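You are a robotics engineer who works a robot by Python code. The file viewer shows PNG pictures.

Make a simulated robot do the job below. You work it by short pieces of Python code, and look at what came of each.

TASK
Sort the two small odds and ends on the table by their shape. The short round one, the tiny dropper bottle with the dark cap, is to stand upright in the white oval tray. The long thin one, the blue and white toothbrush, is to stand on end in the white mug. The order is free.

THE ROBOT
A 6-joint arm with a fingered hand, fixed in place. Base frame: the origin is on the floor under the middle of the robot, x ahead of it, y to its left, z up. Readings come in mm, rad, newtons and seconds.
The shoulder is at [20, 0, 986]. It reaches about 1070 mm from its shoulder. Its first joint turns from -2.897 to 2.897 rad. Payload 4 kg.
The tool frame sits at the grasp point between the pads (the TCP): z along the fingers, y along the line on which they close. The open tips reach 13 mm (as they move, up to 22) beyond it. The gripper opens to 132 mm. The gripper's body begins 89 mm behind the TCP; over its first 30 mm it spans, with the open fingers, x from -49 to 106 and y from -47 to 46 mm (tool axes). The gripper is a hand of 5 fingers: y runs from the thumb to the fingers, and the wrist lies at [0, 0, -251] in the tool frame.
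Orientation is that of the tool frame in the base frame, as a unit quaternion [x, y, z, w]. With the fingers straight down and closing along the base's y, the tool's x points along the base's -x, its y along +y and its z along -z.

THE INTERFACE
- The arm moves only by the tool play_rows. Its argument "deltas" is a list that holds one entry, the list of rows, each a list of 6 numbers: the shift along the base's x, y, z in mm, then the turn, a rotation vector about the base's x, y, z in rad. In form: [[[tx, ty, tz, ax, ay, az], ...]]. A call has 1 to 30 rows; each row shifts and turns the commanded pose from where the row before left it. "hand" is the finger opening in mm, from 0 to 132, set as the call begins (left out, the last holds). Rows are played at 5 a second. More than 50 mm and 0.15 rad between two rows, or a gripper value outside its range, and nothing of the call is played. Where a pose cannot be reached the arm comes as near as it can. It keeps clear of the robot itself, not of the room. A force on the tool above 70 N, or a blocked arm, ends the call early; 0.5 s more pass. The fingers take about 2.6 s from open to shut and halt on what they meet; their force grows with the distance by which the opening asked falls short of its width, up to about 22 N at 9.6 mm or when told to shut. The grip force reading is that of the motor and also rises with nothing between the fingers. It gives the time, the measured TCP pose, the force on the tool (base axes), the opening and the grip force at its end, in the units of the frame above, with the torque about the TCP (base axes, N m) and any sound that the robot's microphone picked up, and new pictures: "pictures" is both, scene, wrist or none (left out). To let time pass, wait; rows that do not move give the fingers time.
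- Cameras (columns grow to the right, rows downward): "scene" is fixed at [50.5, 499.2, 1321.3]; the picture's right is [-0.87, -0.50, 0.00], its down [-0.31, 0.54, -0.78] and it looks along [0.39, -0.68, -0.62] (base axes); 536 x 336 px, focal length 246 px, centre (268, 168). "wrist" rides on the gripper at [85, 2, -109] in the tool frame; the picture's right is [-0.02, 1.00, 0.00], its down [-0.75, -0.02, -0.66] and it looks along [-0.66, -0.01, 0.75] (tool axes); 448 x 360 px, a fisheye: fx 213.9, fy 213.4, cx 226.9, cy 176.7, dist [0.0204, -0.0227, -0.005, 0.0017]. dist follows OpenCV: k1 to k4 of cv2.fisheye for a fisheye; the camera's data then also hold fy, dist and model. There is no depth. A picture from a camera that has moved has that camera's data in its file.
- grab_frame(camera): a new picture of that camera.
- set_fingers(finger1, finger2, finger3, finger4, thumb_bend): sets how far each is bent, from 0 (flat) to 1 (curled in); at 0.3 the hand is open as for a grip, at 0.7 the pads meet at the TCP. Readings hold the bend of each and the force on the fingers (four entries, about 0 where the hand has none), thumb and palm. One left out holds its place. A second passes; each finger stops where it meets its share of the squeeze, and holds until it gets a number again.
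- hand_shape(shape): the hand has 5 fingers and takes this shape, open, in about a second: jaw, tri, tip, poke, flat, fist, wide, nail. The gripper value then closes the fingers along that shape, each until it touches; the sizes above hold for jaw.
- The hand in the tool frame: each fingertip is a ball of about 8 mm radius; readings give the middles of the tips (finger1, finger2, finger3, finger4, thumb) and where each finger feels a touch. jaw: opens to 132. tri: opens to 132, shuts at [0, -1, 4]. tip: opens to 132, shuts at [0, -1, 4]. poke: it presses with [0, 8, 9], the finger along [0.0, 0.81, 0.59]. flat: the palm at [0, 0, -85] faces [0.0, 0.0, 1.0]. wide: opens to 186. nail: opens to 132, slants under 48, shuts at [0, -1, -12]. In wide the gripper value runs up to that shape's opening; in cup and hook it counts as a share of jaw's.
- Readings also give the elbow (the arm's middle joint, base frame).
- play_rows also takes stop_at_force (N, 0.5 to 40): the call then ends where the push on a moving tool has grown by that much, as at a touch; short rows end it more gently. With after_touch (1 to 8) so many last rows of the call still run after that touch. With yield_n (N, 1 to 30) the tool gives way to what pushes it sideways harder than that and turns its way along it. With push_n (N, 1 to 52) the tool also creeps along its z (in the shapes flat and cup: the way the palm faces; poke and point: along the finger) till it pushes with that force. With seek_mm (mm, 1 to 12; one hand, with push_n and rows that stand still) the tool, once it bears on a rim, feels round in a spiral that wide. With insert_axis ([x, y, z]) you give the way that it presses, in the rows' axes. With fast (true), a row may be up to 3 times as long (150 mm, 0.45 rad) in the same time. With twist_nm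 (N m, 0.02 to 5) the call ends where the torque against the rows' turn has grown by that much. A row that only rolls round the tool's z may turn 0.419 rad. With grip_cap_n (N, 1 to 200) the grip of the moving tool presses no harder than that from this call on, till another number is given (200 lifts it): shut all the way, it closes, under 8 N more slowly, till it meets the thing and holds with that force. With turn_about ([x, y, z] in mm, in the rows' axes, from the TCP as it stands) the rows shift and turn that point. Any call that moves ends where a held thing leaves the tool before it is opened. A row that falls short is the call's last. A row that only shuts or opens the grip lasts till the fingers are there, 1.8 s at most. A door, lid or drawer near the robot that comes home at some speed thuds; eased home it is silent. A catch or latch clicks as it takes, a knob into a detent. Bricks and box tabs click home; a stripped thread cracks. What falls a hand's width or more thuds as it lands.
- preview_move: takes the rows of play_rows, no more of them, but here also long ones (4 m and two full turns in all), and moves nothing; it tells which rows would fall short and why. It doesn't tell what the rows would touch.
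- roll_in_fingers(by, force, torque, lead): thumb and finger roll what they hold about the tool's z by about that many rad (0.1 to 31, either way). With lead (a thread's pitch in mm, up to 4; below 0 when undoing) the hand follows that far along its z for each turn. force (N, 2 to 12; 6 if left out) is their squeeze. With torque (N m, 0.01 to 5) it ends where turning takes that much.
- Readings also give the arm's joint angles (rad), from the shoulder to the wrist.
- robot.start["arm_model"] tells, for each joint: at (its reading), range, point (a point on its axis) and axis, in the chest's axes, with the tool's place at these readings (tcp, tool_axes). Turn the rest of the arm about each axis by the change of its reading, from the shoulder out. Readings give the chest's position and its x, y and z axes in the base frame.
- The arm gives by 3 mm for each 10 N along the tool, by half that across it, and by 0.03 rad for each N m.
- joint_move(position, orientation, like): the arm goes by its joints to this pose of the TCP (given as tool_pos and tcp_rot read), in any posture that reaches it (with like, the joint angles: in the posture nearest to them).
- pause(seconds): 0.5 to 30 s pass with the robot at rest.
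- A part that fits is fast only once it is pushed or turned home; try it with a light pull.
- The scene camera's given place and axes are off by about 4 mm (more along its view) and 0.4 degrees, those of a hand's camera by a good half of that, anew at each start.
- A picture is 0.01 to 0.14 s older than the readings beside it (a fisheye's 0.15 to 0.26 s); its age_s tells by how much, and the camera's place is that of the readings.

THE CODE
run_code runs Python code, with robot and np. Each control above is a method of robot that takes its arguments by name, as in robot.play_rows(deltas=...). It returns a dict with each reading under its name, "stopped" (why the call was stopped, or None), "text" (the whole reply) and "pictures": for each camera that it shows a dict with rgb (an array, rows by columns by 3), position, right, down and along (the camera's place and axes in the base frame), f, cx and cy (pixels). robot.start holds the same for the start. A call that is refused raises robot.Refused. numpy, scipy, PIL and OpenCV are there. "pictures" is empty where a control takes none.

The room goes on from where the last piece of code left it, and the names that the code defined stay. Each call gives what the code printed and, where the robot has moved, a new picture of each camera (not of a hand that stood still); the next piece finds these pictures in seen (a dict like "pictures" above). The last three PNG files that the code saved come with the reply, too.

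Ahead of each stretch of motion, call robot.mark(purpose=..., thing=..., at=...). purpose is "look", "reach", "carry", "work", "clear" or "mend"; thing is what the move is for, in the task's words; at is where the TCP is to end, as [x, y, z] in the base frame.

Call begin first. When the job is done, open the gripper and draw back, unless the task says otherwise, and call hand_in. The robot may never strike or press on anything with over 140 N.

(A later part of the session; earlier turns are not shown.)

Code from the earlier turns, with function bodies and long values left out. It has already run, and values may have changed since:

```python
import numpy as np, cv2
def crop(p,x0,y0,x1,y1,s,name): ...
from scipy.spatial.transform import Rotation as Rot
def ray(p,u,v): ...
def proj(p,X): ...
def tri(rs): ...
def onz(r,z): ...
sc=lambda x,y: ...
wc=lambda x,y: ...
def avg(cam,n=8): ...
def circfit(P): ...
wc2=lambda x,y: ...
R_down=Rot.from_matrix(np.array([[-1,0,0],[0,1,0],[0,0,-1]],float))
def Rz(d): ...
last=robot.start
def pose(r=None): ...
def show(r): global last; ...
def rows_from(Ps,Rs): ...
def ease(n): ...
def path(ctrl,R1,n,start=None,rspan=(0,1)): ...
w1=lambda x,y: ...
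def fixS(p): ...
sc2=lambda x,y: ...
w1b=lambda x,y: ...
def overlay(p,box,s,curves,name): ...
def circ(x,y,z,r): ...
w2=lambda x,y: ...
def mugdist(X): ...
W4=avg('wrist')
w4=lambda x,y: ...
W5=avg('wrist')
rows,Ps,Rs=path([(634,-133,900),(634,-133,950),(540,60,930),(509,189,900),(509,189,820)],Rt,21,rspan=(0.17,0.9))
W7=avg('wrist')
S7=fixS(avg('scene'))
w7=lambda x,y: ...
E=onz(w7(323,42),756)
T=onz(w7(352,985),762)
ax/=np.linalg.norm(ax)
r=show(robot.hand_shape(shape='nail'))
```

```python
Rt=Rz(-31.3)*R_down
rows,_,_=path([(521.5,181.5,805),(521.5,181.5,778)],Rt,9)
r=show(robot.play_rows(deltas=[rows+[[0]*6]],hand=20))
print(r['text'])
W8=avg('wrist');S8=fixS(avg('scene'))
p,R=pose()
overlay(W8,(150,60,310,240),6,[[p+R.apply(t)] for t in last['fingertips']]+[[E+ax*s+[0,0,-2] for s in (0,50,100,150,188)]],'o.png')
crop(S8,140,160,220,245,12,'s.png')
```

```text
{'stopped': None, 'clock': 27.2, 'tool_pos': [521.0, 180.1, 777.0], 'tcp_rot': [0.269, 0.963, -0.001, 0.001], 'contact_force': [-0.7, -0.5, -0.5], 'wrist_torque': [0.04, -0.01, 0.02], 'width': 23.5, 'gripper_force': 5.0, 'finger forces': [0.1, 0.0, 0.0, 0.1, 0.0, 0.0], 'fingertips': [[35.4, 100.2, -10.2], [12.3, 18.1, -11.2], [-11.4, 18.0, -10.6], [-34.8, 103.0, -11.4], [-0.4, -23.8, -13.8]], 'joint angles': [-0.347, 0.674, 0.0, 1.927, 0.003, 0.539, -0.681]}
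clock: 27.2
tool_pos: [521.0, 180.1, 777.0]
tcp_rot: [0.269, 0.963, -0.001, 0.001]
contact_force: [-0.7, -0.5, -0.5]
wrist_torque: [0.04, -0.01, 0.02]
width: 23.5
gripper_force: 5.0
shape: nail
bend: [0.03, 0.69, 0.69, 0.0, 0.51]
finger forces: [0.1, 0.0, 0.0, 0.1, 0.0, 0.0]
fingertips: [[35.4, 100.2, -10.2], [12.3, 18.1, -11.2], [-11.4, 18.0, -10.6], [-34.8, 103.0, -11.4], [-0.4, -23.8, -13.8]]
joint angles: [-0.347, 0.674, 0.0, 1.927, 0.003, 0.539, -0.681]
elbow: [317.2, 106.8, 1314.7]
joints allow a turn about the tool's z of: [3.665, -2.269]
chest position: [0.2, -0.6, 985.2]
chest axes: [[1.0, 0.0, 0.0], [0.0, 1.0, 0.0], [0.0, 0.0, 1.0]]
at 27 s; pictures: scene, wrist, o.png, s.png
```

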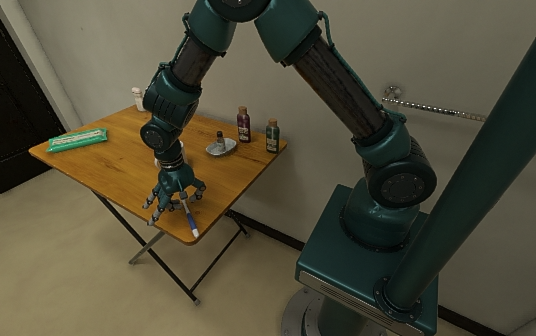

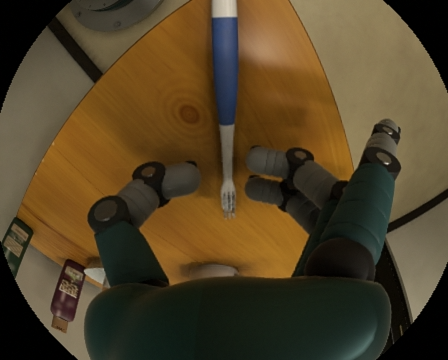

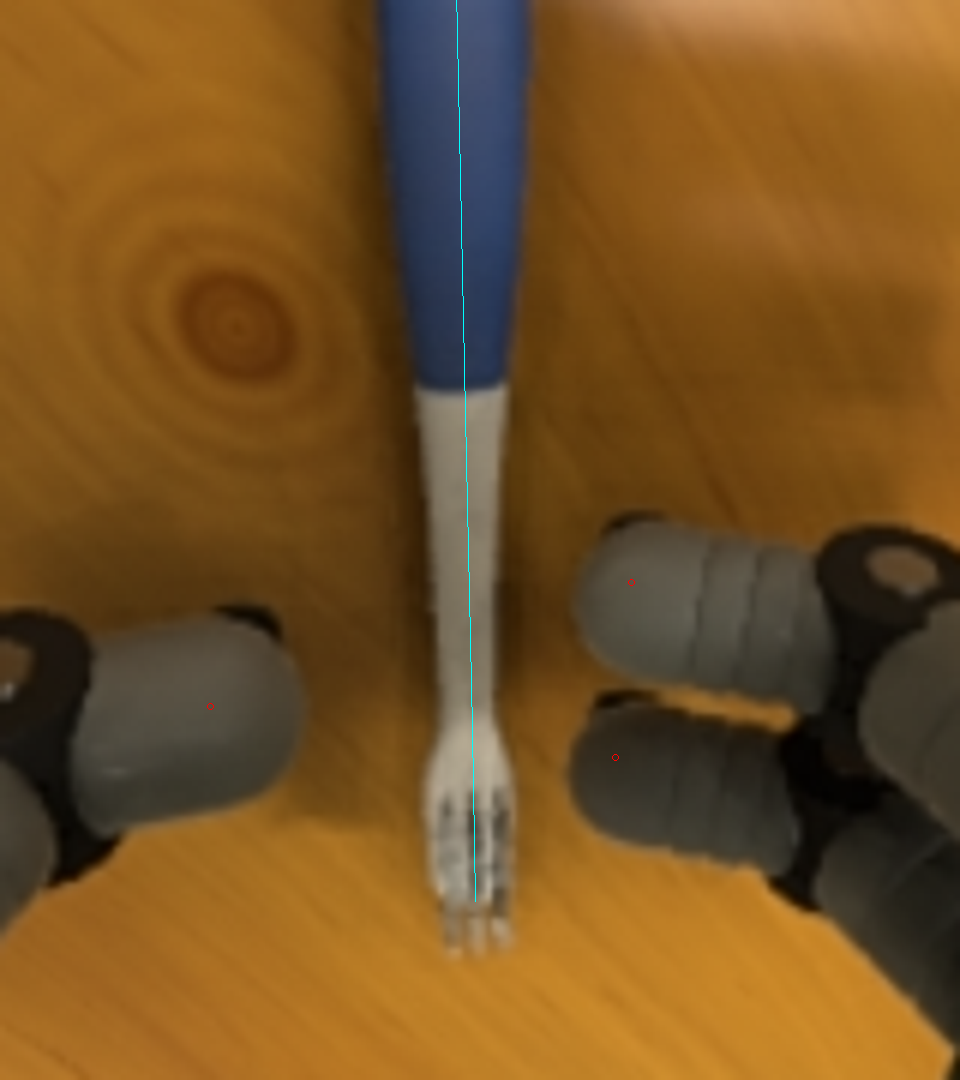

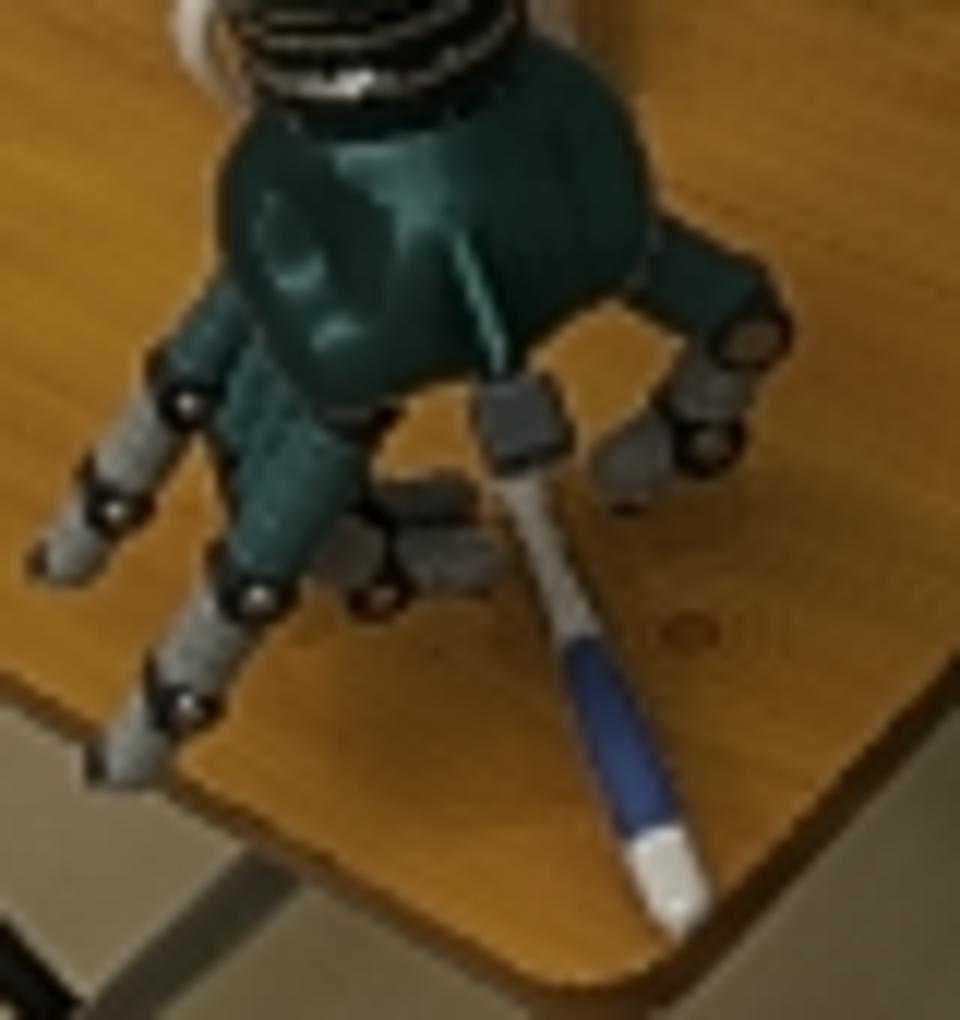

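```python
robot.mark(purpose='reach',thing='blue and white toothbrush',at=[527,179,749])
rows,_,_=path([(527.2,178.8,770),(527.2,178.8,756)],Rt,4)
rows+= [[0,0,-2,0,0,0]]*7
r=show(robot.play_rows(deltas=[rows],stop_at_force=2.5))
print(r['text'])
W9=avg('wrist')
p,R=pose()
overlay(W9,(150,60,310,240),6,[[p+R.apply(t)] for t in last['fingertips']],'o.png')
```

```text
{'stopped': "stopped in row 11: the force on the tool changed by as much as was asked; the commanded pose now lies on the row's line, as far along as the tool got", 'clock': 30.2, 'tool_pos': [527.3, 180.7, 746.9], 'tcp_rot': [0.269, 0.963, -0.001, 0.001], 'contact_force': [0.0, 0.6, -0.1], 'wrist_torque': [-0.01, 0.02, -0.01], 'width': 21.0, 'gripper_force': 0.0, 'finger forces': [0.1, 0.0, 0.0, 0.0, 0.2, 0.0], 'fingertips': [[34.3, 99.2, -9.0], [12.3, 18.1, -11.2], [-11.4, 18.0, -10.6], [-34.8, 103.0, -11.4], [-0.2, -20.6, -12.8]], 'joint angles': [-0.344, 0.737, 0.0, 1.918, 0.003, 0.485, -0.684]}
clock: 30.2
tool_pos: [527.3, 180.7, 746.9]
tcp_rot: [0.269, 0.963, -0.001, 0.001]
contact_force: [0.0, 0.6, -0.1]
wrist_torque: [-0.01, 0.02, -0.01]
width: 21.0
gripper_force: 0.0
shape: nail
bend: [0.03, 0.7, 0.7, 0.0, 0.53]
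finger forces: [0.1, 0.0, 0.0, 0.0, 0.2, 0.0]
fingertips: [[34.3, 99.2, -9.0], [12.3, 18.1, -11.2], [-11.4, 18.0, -10.6], [-34.8, 103.0, -11.4], [-0.2, -20.6, -12.8]]
joint angles: [-0.344, 0.737, 0.0, 1.918, 0.003, 0.485, -0.684]
elbow: [335.3, 113.8, 1294.6]
joints allow a turn about the tool's z of: [3.665, -2.269]
chest position: [0.2, -0.6, 985.2]
chest axes: [[1.0, 0.0, 0.0], [0.0, 1.0, 0.0], [0.0, 0.0, 1.0]]
stopped in row 11: the force on the tool changed by as much as was asked; the commanded pose now lies on the row's line, as far along as the tool got
at 30 s; pictures: scene, wrist, o.png
```

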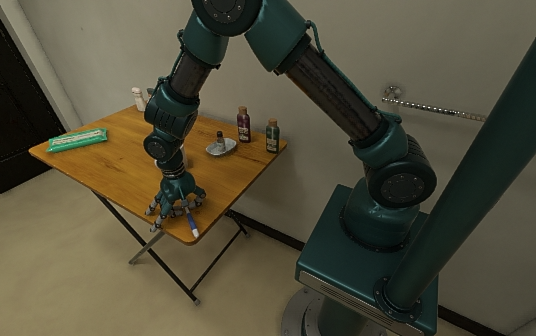

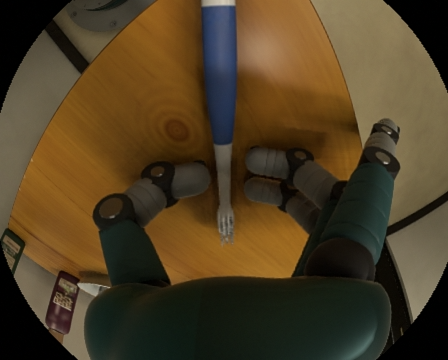

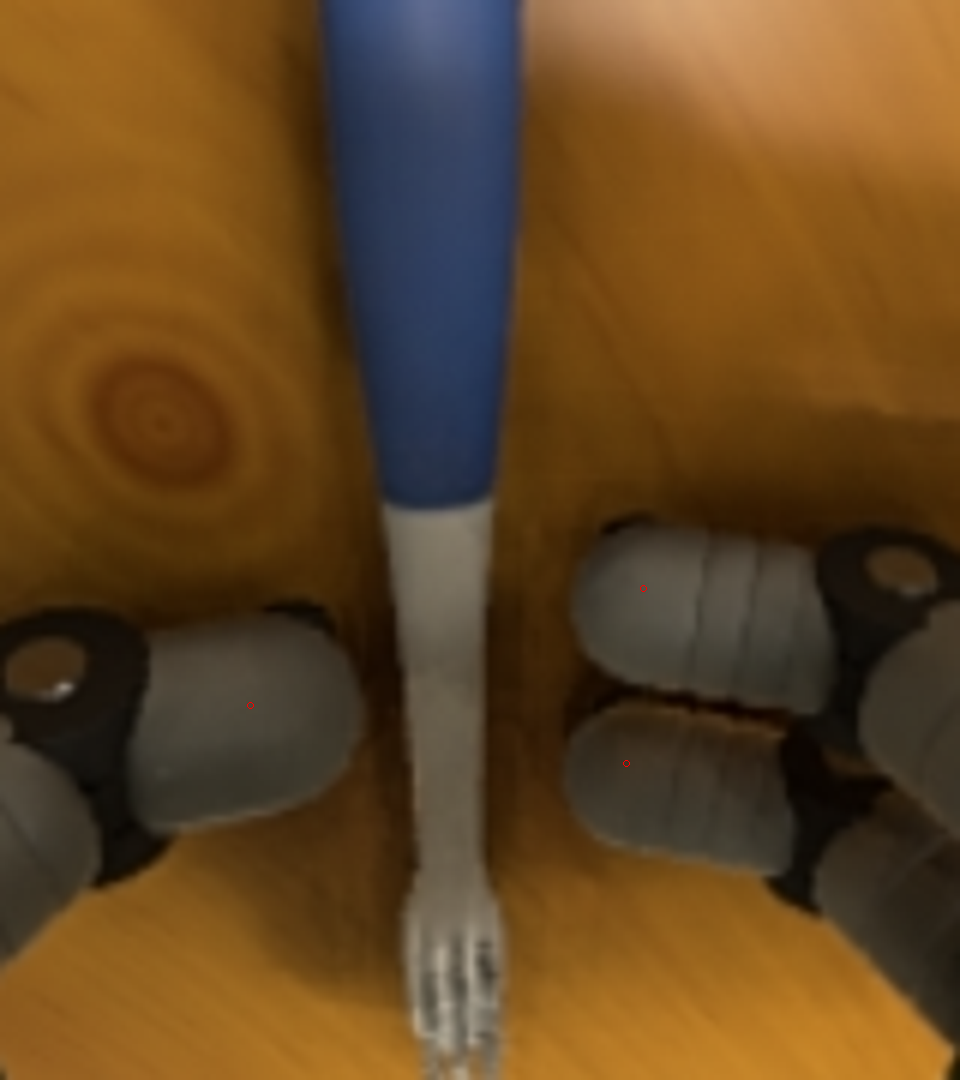

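```python
r=show(robot.play_rows(deltas=[[[-0.7,-1.2,0,0,0,0],[0]*6,[0]*6]],push_n=3))
r=show(robot.play_rows(deltas=[[[0]*6]*5],hand=0,grip_cap_n=5,push_n=3))
print(r['text'])
W10=avg('wrist')
p,R=pose()
overlay(W10,(150,60,310,260),6,[[p+R.apply(t)] for t in last['fingertips']],'o.png')
```

```text
{'stopped': None, 'clock': 31.3, 'tool_pos': [527.0, 178.1, 746.4], 'tcp_rot': [0.269, 0.963, -0.001, 0.001], 'contact_force': [0.0, -0.1, 3.7], 'wrist_torque': [0.0, -0.01, -0.03], 'width': 20.9, 'gripper_force': 0.0, 'finger forces': [0.0, 1.6, 0.6, 0.1, 1.3, 0.0], 'fingertips': [[34.3, 99.2, -9.0], [12.3, 18.1, -11.2], [-11.4, 18.0, -10.6], [-35.1, 102.5, -10.5], [-0.2, -20.6, -12.8]], 'joint angles': [-0.342, 0.737, 0.0, 1.92, 0.005, 0.483, -0.686]}
{'stopped': None, 'clock': 32.9, 'tool_pos': [526.8, 177.9, 746.9], 'tcp_rot': [0.269, 0.963, 0.001, 0.003], 'contact_force': [1.8, 0.3, 3.8], 'wrist_torque': [0.1, -0.15, 0.05], 'width': 5.0, 'gripper_force': 5.1, 'finger forces': [0.0, 1.6, 1.7, 2.0, 3.0, 0.1], 'fingertips': [[34.6, 94.5, -5.7], [11.8, 8.9, -12.7], [-12.5, 7.4, -10.8], [-35.5, 98.5, -8.3], [0.0, -14.3, -13.2]], 'joint angles': [-0.34, 0.733, 0.0, 1.925, 0.003, 0.476, -0.688]}
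clock: 32.9
tool_pos: [526.8, 177.9, 746.9]
tcp_rot: [0.269, 0.963, 0.001, 0.003]
contact_force: [1.8, 0.3, 3.8]
mean force: [0.27, 0.21, 3.56]
wrist_torque: [0.1, -0.15, 0.05]
width: 5.0
gripper_force: 5.1
shape: nail
bend: [0.09, 0.74, 0.75, 0.05, 0.91]
finger forces: [0.0, 1.6, 1.7, 2.0, 3.0, 0.1]
fingertips: [[34.6, 94.5, -5.7], [11.8, 8.9, -12.7], [-12.5, 7.4, -10.8], [-35.5, 98.5, -8.3], [0.0, -14.3, -13.2]]
touch: [-, [12.4, 4.6, -7.7], [-10.9, 1.3, -7.4], [-35.4, 98.6, -2.3], [0.2, -6.9, -7.9]]
joint angles: [-0.34, 0.733, 0.0, 1.925, 0.003, 0.476, -0.688]
elbow: [336.9, 112.6, 1296.2]
joints allow a turn about the tool's z of: [3.665, -2.269]
chest position: [0.2, -0.6, 985.2]
chest axes: [[1.0, 0.0, 0.0], [0.0, 1.0, 0.0], [0.0, 0.0, 1.0]]
at 33 s; pictures: scene, wrist, o.png
```

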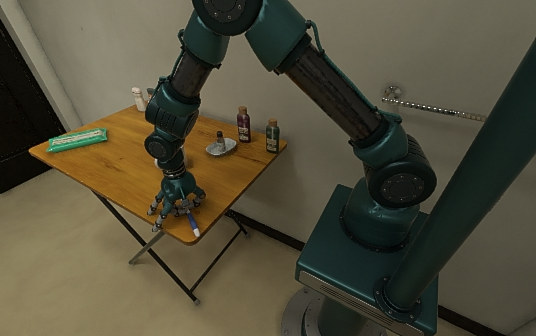

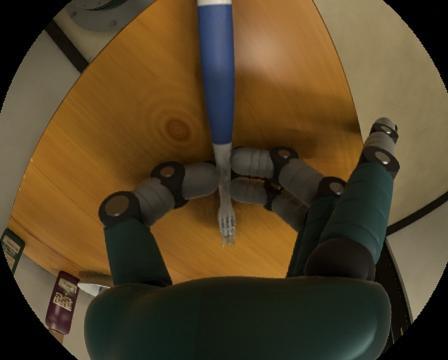

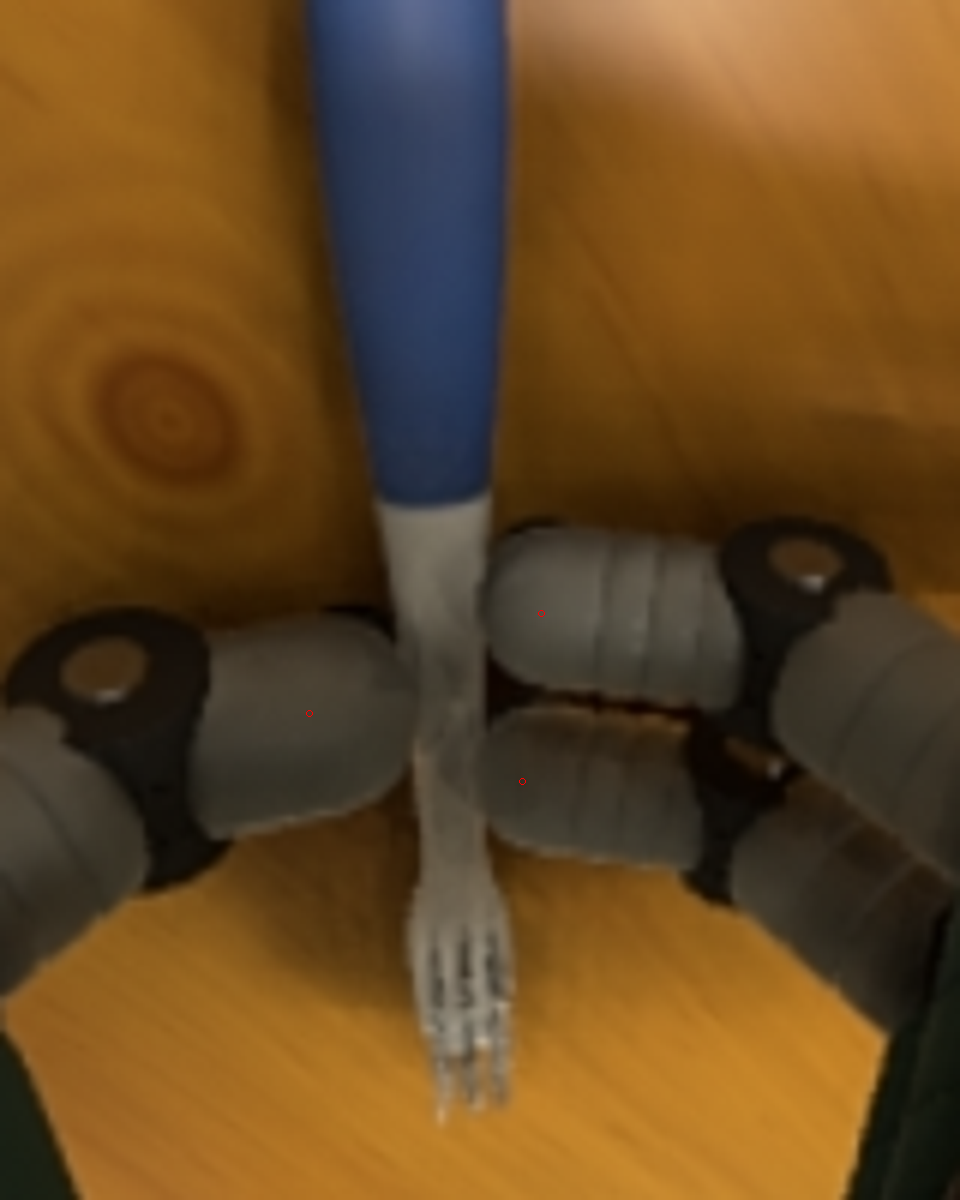

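```python
robot.mark(purpose='carry',thing='blue and white toothbrush',at=[738,50,868])
r=show(robot.play_rows(deltas=[[[0,0,5,0,0,0],[0,0,8,0,0,0],[0,0,8,0,0,0],[0,0,8,0,0,0],[0,0,8,0,0,0]]]))
print(r['text'])
W11=avg('wrist');S11=fixS(avg('scene'))
p,R=pose()
overlay(W11,(150,0,310,260),4,[[p+R.apply(t)] for t in last['fingertips']],'o.png')
crop(S11,140,160,220,245,12,'s.png')
```

```text
{'stopped': None, 'clock': 34.4, 'tool_pos': [527.0, 179.3, 783.8], 'tcp_rot': [0.273, 0.962, 0.001, 0.003], 'contact_force': [0.9, 1.3, -0.4], 'wrist_torque': [-0.01, 0.0, -0.02], 'width': 2.6, 'gripper_force': 5.1, 'finger forces': [0.0, 1.5, 2.0, 0.1, 3.8, 0.0], 'fingertips': [[34.7, 87.7, -1.2], [12.2, 8.3, -10.6], [-11.5, 7.0, -10.0], [-34.1, 82.9, 1.4], [0.4, -13.4, -13.5]], 'joint angles': [-0.34, 0.668, 0.0, 1.916, 0.002, 0.553, -0.679]}
clock: 34.4
tool_pos: [527.0, 179.3, 783.8]
tcp_rot: [0.273, 0.962, 0.001, 0.003]
contact_force: [0.9, 1.3, -0.4]
wrist_torque: [-0.01, 0.0, -0.02]
width: 2.6
gripper_force: 5.1
shape: nail
bend: [0.15, 0.74, 0.75, 0.22, 0.91]
finger forces: [0.0, 1.5, 2.0, 0.1, 3.8, 0.0]
fingertips: [[34.7, 87.7, -1.2], [12.2, 8.3, -10.6], [-11.5, 7.0, -10.0], [-34.1, 82.9, 1.4], [0.4, -13.4, -13.5]]
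touch: [-, [13.4, 3.3, -5.3], [-8.1, 1.6, -3.5], -, [3.7, -6.5, -6.5]]
joint angles: [-0.34, 0.668, 0.0, 1.916, 0.002, 0.553, -0.679]
elbow: [317.4, 105.9, 1315.4]
joints allow a turn about the tool's z of: [3.665, -2.269]
chest position: [0.2, -0.6, 985.2]
chest axes: [[1.0, 0.0, 0.0], [0.0, 1.0, 0.0], [0.0, 0.0, 1.0]]
at 34 s; pictures: scene, wrist, o.png, s.png
```

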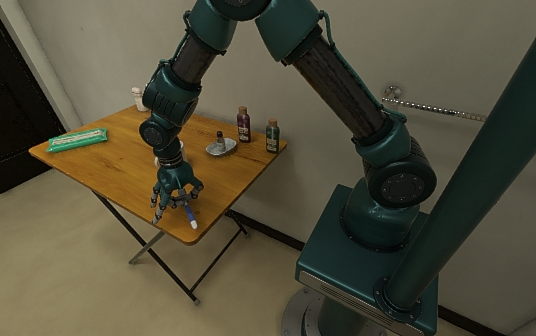

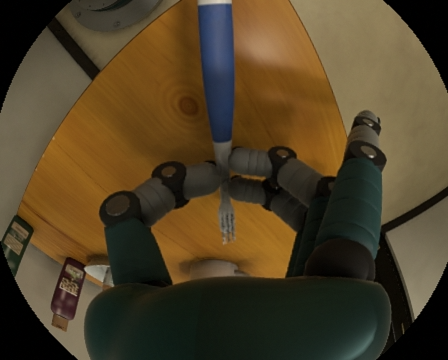

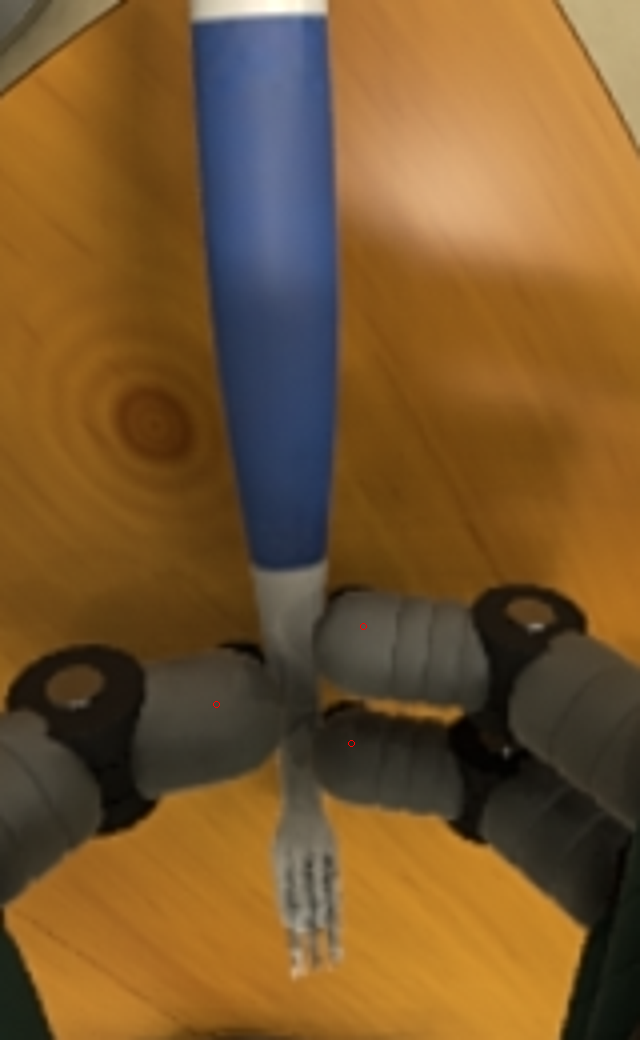

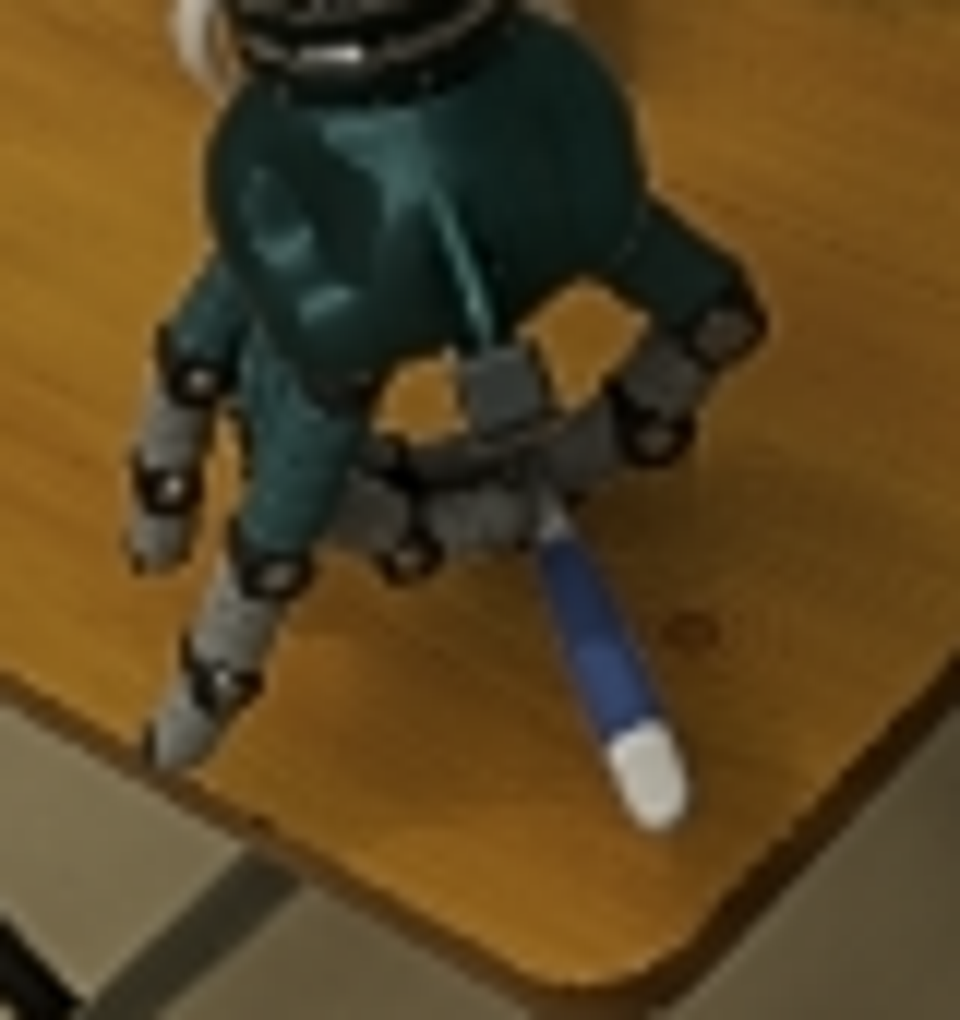

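```python
w11=lambda x,y:ray(W11,150+x/4,y/4)
s11=lambda x,y:ray(S11,140+x/12,160+y/12)
p,R=pose()
for n,a,b in [('b1',(260,17),(635,733)),('b2',(290,568),(562,540))]:
    X,e=tri([w11(*a),s11(*b)]); print(n,R.inv().apply(X-p),e, R.inv().apply(onz(w11(*a),p[2]+10)-p))
print('end',R.inv().apply(onz(s11(662,828),p[2]+8)-p))
print('handle',onz(w1b(1030,270),812),onz(w1b(760,190),825))
def Rplace(psi,beta):
    a,b=np.radians(psi),np.radians(beta)
    z=np.array([np.cos(a)*np.cos(b),np.sin(a)*np.cos(b),-np.sin(b)]); y=np.array([-np.sin(a),np.cos(a),0]); x=np.cross(y,z)
    return Rot.from_matrix(np.c_[x,y,z])
Rp=Rplace(10,18); print(Rp.as_matrix())
end_t=np.array([118,-6,-10.])
MC=np.array([711.7,37,0]); fw=np.array([np.cos(np.radians(10)),np.sin(np.radians(10)),0])
Pfin=MC+[0,0,756]-3*fw-Rp.apply(end_t); Phov=Pfin+[0,0,108]; print(Pfin,Phov)
rows,Ps,Rs=path([(527,179,900),(570,150,1000),(700,70,1030),Phov],Rp,26,rspan=(0.06,0.92))
hp3=np.array([[0,-25,-3],[0,-55,-50],[35,100,0],[-35,100,0],[44,70,-45],[106,0,-89],[106,0,-130],[22,35,0]]+[end_t*k for k in (0.3,0.6,1)])
for P_,R_ in zip(Ps,Rs):
    Q=P_+R_.apply(hp3); print(P_,round(mugdist(Q).min()),round(Q[:,2].min()),Q[-1])
print(robot.preview_move(deltas=[rows])['text'])
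print(robot.preview_move(deltas=[[list(np.r_[Phov-p,(Rp*R.inv()).as_rotvec()]),[0,0,-110,0,0,0]]])['text'])
```

```text
b1 [92.61 -3.28 -9.13] [0.3, 0.3] [ 92.49  -2.87 -10.49]
b2 [14.7  -3.28  1.49] [1.0, 1.0] [ 21.87  -1.79 -10.12]
end [121.16  -1.86  -8.64]
handle [717.78 110.88 812.  ] [715.6   79.81 825.  ]
[[-0.3  -0.17  0.94]
 [-0.05  0.98  0.17]
 [-0.95 -0.   -0.31]]
[752.98  50.37 865.13] [752.98  50.37 973.13]
[527.  179.3 783.8] 179 784 [423.38 236.17 793.16]
[527.04 179.26 789.41] 179 789 [423.41 236.13 798.77]
[527.22 179.12 797.03] 179 797 [423.59 235.99 806.39]
[527.66 178.81 806.62] 178 807 [424.03 235.68 815.98]
[528.52 178.21 818.07] 179 818 [423.56 233.14 823.02]
[530.02 177.19 831.24] 180 830 [423.64 229.57 830.55]
[532.37 175.62 845.94] 182 839 [424.82 225.03 838.84]
[535.86 173.33 861.89] 180 848 [427.51 219.35 847.72]
[540.74 170.15 878.74] 176 857 [432.12 212.41 856.93]
[547.26 165.96 896.07] 172 866 [439.04 204.1  866.18]
[555.6  160.65 913.38] 168 875 [448.56 194.38 875.12]
[565.84 154.21 930.11] 164 883 [460.82 183.31 883.37]
[577.91 146.69 945.74] 161 891 [475.8  171.02 890.58]
[591.63 138.26 959.8 ] 158 896 [493.3  157.76 896.46]
[606.68 129.12 971.92] 156 901 [512.95 143.84 900.8 ]
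[622.67 119.54 981.86] 154 904 [534.25 129.61 903.51]
[639.2  109.79 989.5 ] 141 905 [556.65 115.43 904.56]
[655.81 100.16 994.82] 123 904 [579.55 101.66 904.03]
[672.11  90.91 997.87] 100 902 [602.35  88.61 902.02]
[687.68  82.28 998.8 ] 78 899 [624.45  76.57 898.66]
[702.16  74.47 997.81] 60 894 [645.3   65.76 894.12]
[715.22  67.67 995.17] 47 889 [664.4   56.36 888.64]
[726.59  62.   991.26] 40 883 [681.3   48.51 882.51]
[736.06  57.51 986.55] 34 877 [691.83  43.62 877.42]
[743.56  54.17 981.59] 29 872 [699.32  40.28 872.45]
[749.14  51.85 976.95] 25 868 [704.91  37.96 867.81]
[752.98  50.37 973.13] 21 864 [708.75  36.48 864.  ]
every row is in reach
fingertips at the last pose, as now bent (base frame): [[726.0, 134.0, 939.0], [738.0, 55.0, 965.0], [745.0, 56.0, 987.0], [750.0, 134.0, 1005.0], [743.0, 34.0, 977.0]]
every row is in reach
fingertips at the last pose, as now bent (base frame): [[726.0, 134.0, 829.0], [738.0, 55.0, 855.0], [745.0, 56.0, 877.0], [750.0, 134.0, 895.0], [743.0, 34.0, 867.0]]
at 34 s; pictures: scene, wrist
```

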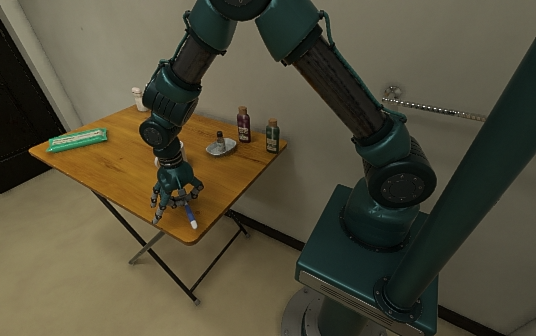

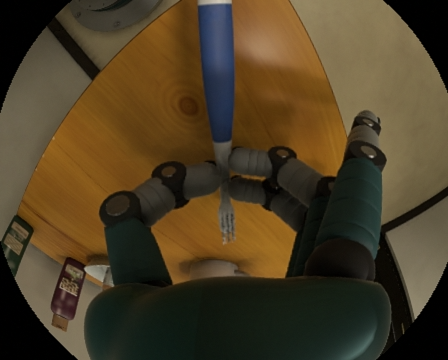

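```python
psi=22;beta=14
Rp=Rplace(psi,beta)
end_t=np.array([119,-3,-9.]); fw=np.array([np.cos(np.radians(psi)),np.sin(np.radians(psi)),0])
Pfin=MC+[0,0,756]+4*fw-Rp.apply(end_t); Phov=Pfin+[0,0,104]; print(Pfin,Phov)
rows,Ps,Rs=path([(527,179,890),(570,150,980),Phov+[-45,15,55],Phov],Rp,26,rspan=(0.05,0.93))
cl=[(round(mugdist(P_+R_.apply(hp3)).min()),round((P_+R_.apply(hp3))[:,2].min())) for P_,R_ in zip(Ps,Rs)]; print(cl)
pv=robot.preview_move(deltas=[rows])['text']; print(pv)
pv2=robot.preview_move(deltas=[[list(np.r_[Phov-p,(Rp*R.inv()).as_rotvec()]),[0,0,-110,0,0,0]]])['text']; print(pv2)
if pv.startswith('every row') and pv2.startswith('every row') and min(c[0] for c in cl)>12:
    robot.mark(purpose='carry',thing='blue and white toothbrush',at=[float(v) for v in Pfin.round()])
    r=show(robot.play_rows(deltas=[rows]))
    print(r['text'])
    W12=avg('wrist');S12=fixS(avg('scene'))
    p,R=pose()
    overlay(S12,(120,70,260,200),8,[circ(711.7,37,842,37.5),[p+R.apply(end_t)]],'s.png')
    overlay(W12,(150,0,310,260),4,[[p+R.apply(t)] for t in last['fingertips']],'o.png')
```

```text
[749.07  55.34 869.29] [749.07  55.34 973.29]
[(179, 784), (179, 789), (179, 797), (179, 806), (181, 816), (182, 827), (182, 834), (177, 842), (172, 850), (167, 858), (161, 866), (156, 873), (151, 879), (147, 884), (145, 888), (143, 890), (130, 892), (112, 893), (89, 892), (69, 890), (52, 888), (41, 884), (36, 879), (31, 874), (27, 870), (22, 865), (18, 861)]
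every row is in reach
fingertips at the last pose, as now bent (base frame): [[707.0, 133.0, 939.0], [733.0, 57.0, 964.0], [739.0, 59.0, 987.0], [727.0, 136.0, 1006.0], [743.0, 37.0, 976.0]]
every row is in reach
fingertips at the last pose, as now bent (base frame): [[707.0, 133.0, 829.0], [733.0, 57.0, 854.0], [739.0, 58.0, 877.0], [727.0, 135.0, 896.0], [743.0, 37.0, 866.0]]
{'stopped': None, 'clock': 40.0, 'tool_pos': [748.5, 55.3, 972.1], 'tcp_rot': [-0.152, 0.774, 0.113, 0.604], 'contact_force': [-0.3, -0.5, -0.9], 'wrist_torque': [-0.02, -0.03, 0.04], 'width': 2.2, 'gripper_force': 5.3, 'finger forces': [0.0, 2.0, 2.0, 0.1, 4.6, 0.0], 'fingertips': [[34.7, 87.7, -1.2], [12.2, 8.3, -10.6], [-11.5, 7.0, -10.0], [-34.1, 82.9, 1.4], [0.4, -13.4, -13.5]], 'joint angles': [0.182, 0.67, 0.0, 2.007, -0.721, -0.675, -2.236]}
clock: 40.0
tool_pos: [748.5, 55.3, 972.1]
tcp_rot: [-0.152, 0.774, 0.113, 0.604]
contact_force: [-0.3, -0.5, -0.9]
wrist_torque: [-0.02, -0.03, 0.04]
width: 2.2
gripper_force: 5.3
shape: nail
bend: [0.15, 0.74, 0.75, 0.22, 0.91]
finger forces: [0.0, 2.0, 2.0, 0.1, 4.6, 0.0]
fingertips: [[34.7, 87.7, -1.2], [12.2, 8.3, -10.6], [-11.5, 7.0, -10.0], [-34.1, 82.9, 1.4], [0.4, -13.4, -13.5]]
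touch: [-, [13.9, 3.4, -5.4], [-7.4, 1.9, -3.6], -, [2.7, -7.1, -5.2]]
joint angles: [0.182, 0.67, 0.0, 2.007, -0.721, -0.675, -2.236]
elbow: [329.8, -54.5, 1315.9]
joints allow a turn about the tool's z of: [5.236, -0.698]
chest position: [0.2, -0.6, 985.2]
chest axes: [[1.0, 0.0, 0.0], [0.0, 1.0, 0.0], [0.0, 0.0, 1.0]]
at 40 s; pictures: scene, wrist, s.png, o.png
```

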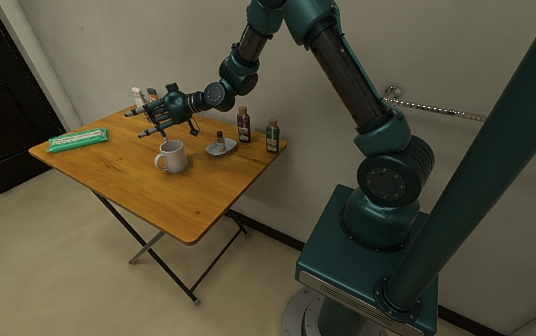

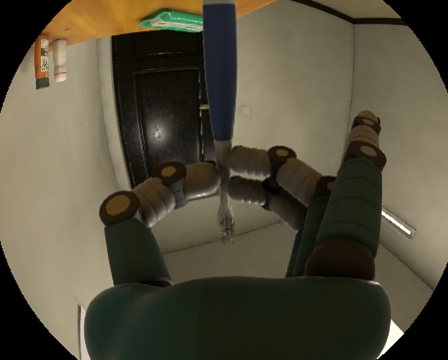

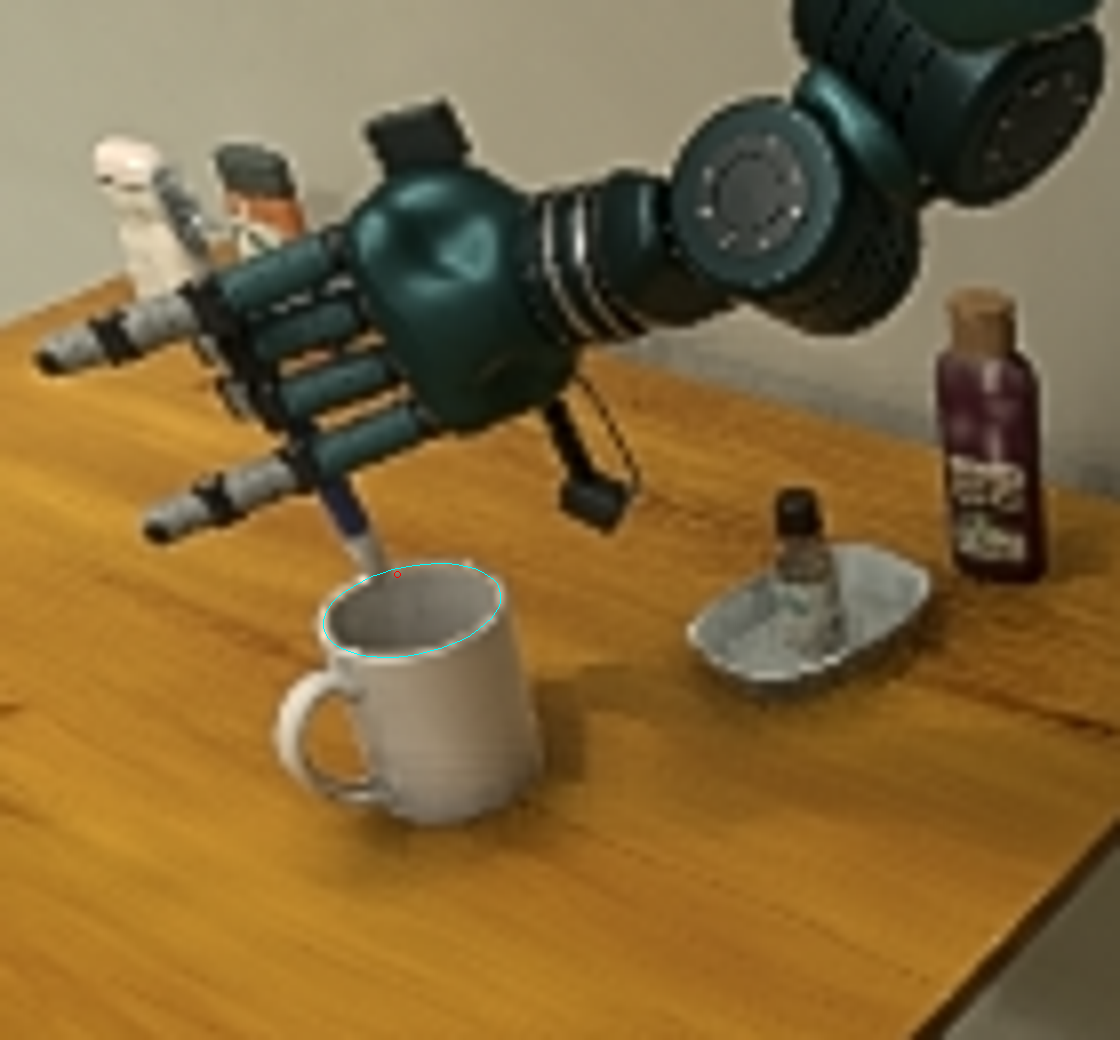

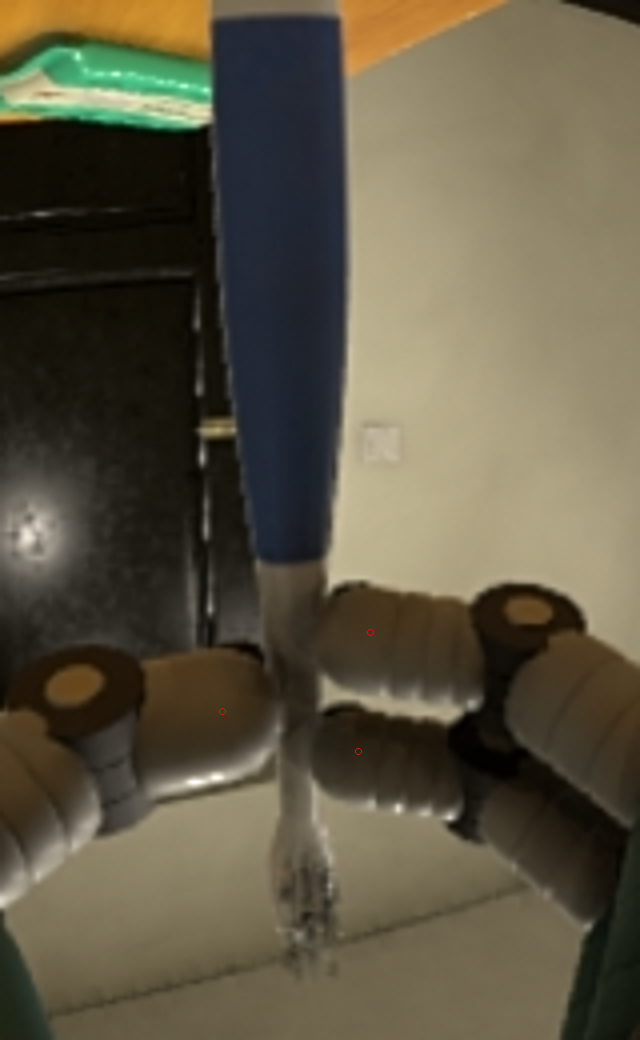

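```python
tgt=Pfin-1.5*fw
rows,_,_=path([[tgt[0],tgt[1],930],[tgt[0],tgt[1],883]],Rp,9)
r=show(robot.play_rows(deltas=[rows]))
r=show(robot.play_rows(deltas=[[[0,0,-2,0,0,0]]*11],stop_at_force=1.5))
print(r['text'])
W13=avg('wrist');S13=fixS(avg('scene'))
p,R=pose()
overlay(S13,(120,90,240,200),9,[circ(711.7,37,842,37.5),[p+R.apply(end_t)]],'s.png')
crop(W13,60,0,400,260,3,'o.png')
```

```text
{'stopped': None, 'clock': 42.2, 'tool_pos': [748.6, 55.2, 883.5], 'tcp_rot': [-0.15, 0.775, 0.116, 0.603], 'contact_force': [-0.1, 0.2, 0.7], 'wrist_torque': [0.0, 0.01, 0.0], 'width': 2.2, 'gripper_force': 5.3, 'finger forces': [0.0, 2.3, 2.1, 0.0, 4.9, 0.0], 'fingertips': [[34.7, 87.7, -1.2], [12.2, 8.3, -10.6], [-11.5, 7.0, -10.0], [-34.1, 82.9, 1.4], [0.4, -13.4, -13.5]], 'joint angles': [0.199, 0.862, 0.0, 2.004, -0.859, -0.796, -2.424]}
{'stopped': "stopped in row 9: the force on the tool changed by as much as was asked; the commanded pose now lies on the row's line, as far along as the tool got", 'clock': 44.4, 'tool_pos': [749.8, 53.6, 871.3], 'tcp_rot': [-0.149, 0.776, 0.115, 0.602], 'contact_force': [0.6, 0.1, -0.4], 'wrist_torque': [0.02, 0.05, -0.01], 'width': 2.2, 'gripper_force': 5.0, 'finger forces': [0.0, 2.6, 2.5, 0.0, 6.2, 0.0], 'fingertips': [[34.7, 87.7, -1.2], [12.2, 8.3, -10.6], [-11.5, 7.0, -10.0], [-34.1, 82.9, 1.4], [0.4, -13.4, -13.5]], 'joint angles': [0.202, 0.894, 0.0, 1.998, -0.883, -0.808, -2.454]}
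clock: 44.4
tool_pos: [749.8, 53.6, 871.3]
tcp_rot: [-0.149, 0.776, 0.115, 0.602]
contact_force: [0.6, 0.1, -0.4]
wrist_torque: [0.02, 0.05, -0.01]
width: 2.2
gripper_force: 5.0
shape: nail
bend: [0.15, 0.74, 0.75, 0.22, 0.9]
finger forces: [0.0, 2.6, 2.5, 0.0, 6.2, 0.0]
fingertips: [[34.7, 87.7, -1.2], [12.2, 8.3, -10.6], [-11.5, 7.0, -10.0], [-34.1, 82.9, 1.4], [0.4, -13.4, -13.5]]
touch: [-, [14.3, 2.2, -4.8], [-7.4, 2.2, -3.8], -, [3.1, -6.7, -5.3]]
joint angles: [0.202, 0.894, 0.0, 1.998, -0.883, -0.808, -2.454]
elbow: [393.7, -79.6, 1239.3]
joints allow a turn about the tool's z of: [5.411, -0.524]
chest position: [0.2, -0.6, 985.2]
chest axes: [[1.0, 0.0, 0.0], [0.0, 1.0, 0.0], [0.0, 0.0, 1.0]]
stopped in row 9: the force on the tool changed by as much as was asked; the commanded pose now lies on the row's line, as far along as the tool got
at 44 s; pictures: scene, wrist, s.png, o.png
```

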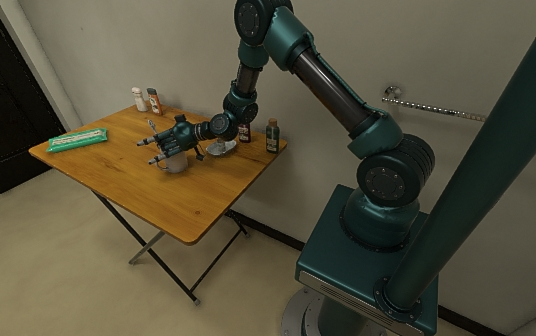

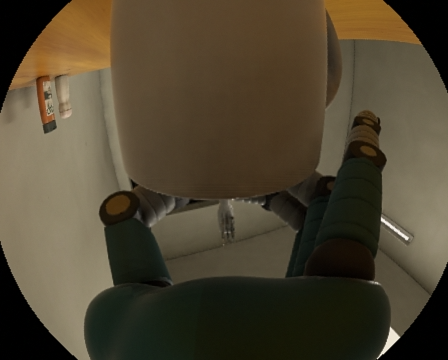

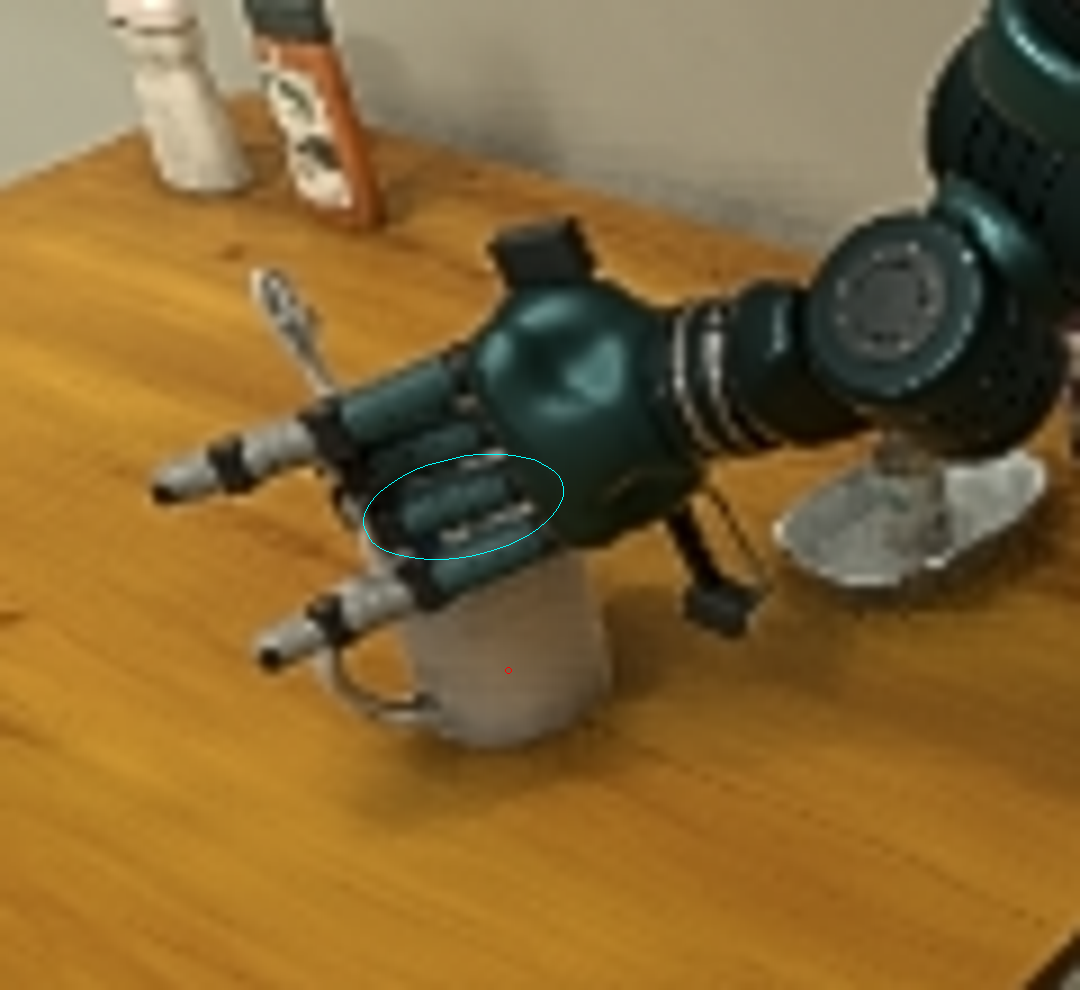

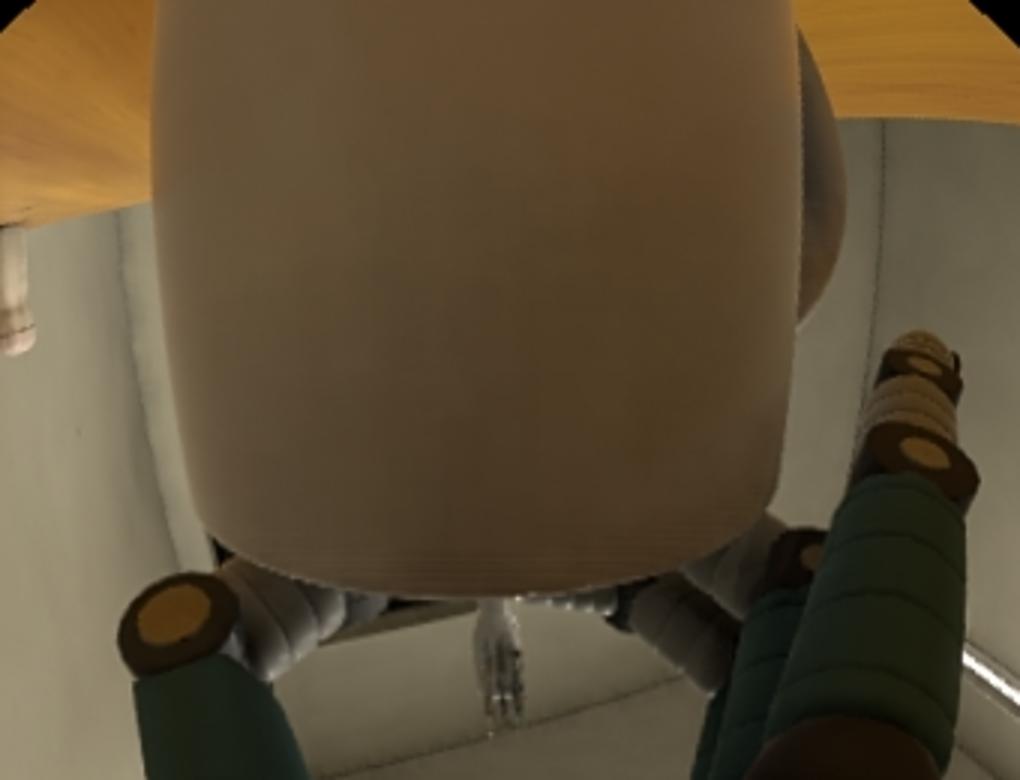

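```python
back=p-105*fw+[0,0,105]
robot.mark(purpose='clear',thing='blue and white toothbrush',at=[float(v) for v in back.round()])
r=show(robot.play_rows(deltas=[[[0]*6,[0]*6]],hand=42))
print(r['text'])
W14=avg('wrist');S14=fixS(avg('scene'))
crop(S14,120,90,240,200,9,'s.png')
crop(W14,120,150,340,290,5,'o.png')
```

```text
{'stopped': None, 'clock': 46.5, 'tool_pos': [749.8, 53.6, 871.4], 'tcp_rot': [-0.149, 0.776, 0.115, 0.602], 'contact_force': [0.5, -0.5, -0.6], 'wrist_torque': [0.01, 0.0, 0.02], 'width': 41.2, 'gripper_force': 0.0, 'finger forces': [0.0, 0.1, 0.0, 0.1, 0.1, 0.1], 'fingertips': [[35.7, 97.5, -8.0], [12.6, 29.3, -11.4], [-12.5, 29.4, -11.3], [-35.6, 102.0, -12.1], [-0.2, -31.8, -13.2]], 'joint angles': [0.202, 0.892, 0.0, 1.998, -0.883, -0.808, -2.454]}
clock: 46.5
tool_pos: [749.8, 53.6, 871.4]
tcp_rot: [-0.149, 0.776, 0.115, 0.602]
contact_force: [0.5, -0.5, -0.6]
mean force: [0.26, -0.21, -0.2]
wrist_torque: [0.01, 0.0, 0.02]
width: 41.2
gripper_force: 0.0
shape: nail
bend: [0.05, 0.61, 0.61, 0.02, 0.42]
finger forces: [0.0, 0.1, 0.0, 0.1, 0.1, 0.1]
fingertips: [[35.7, 97.5, -8.0], [12.6, 29.3, -11.4], [-12.5, 29.4, -11.3], [-35.6, 102.0, -12.1], [-0.2, -31.8, -13.2]]
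joint angles: [0.202, 0.892, 0.0, 1.998, -0.883, -0.808, -2.454]
elbow: [393.7, -79.6, 1239.3]
joints allow a turn about the tool's z of: [5.411, -0.524]
chest position: [0.2, -0.6, 985.2]
chest axes: [[1.0, 0.0, 0.0], [0.0, 1.0, 0.0], [0.0, 0.0, 1.0]]
at 47 s; pictures: scene, wrist, s.png, o.png
```

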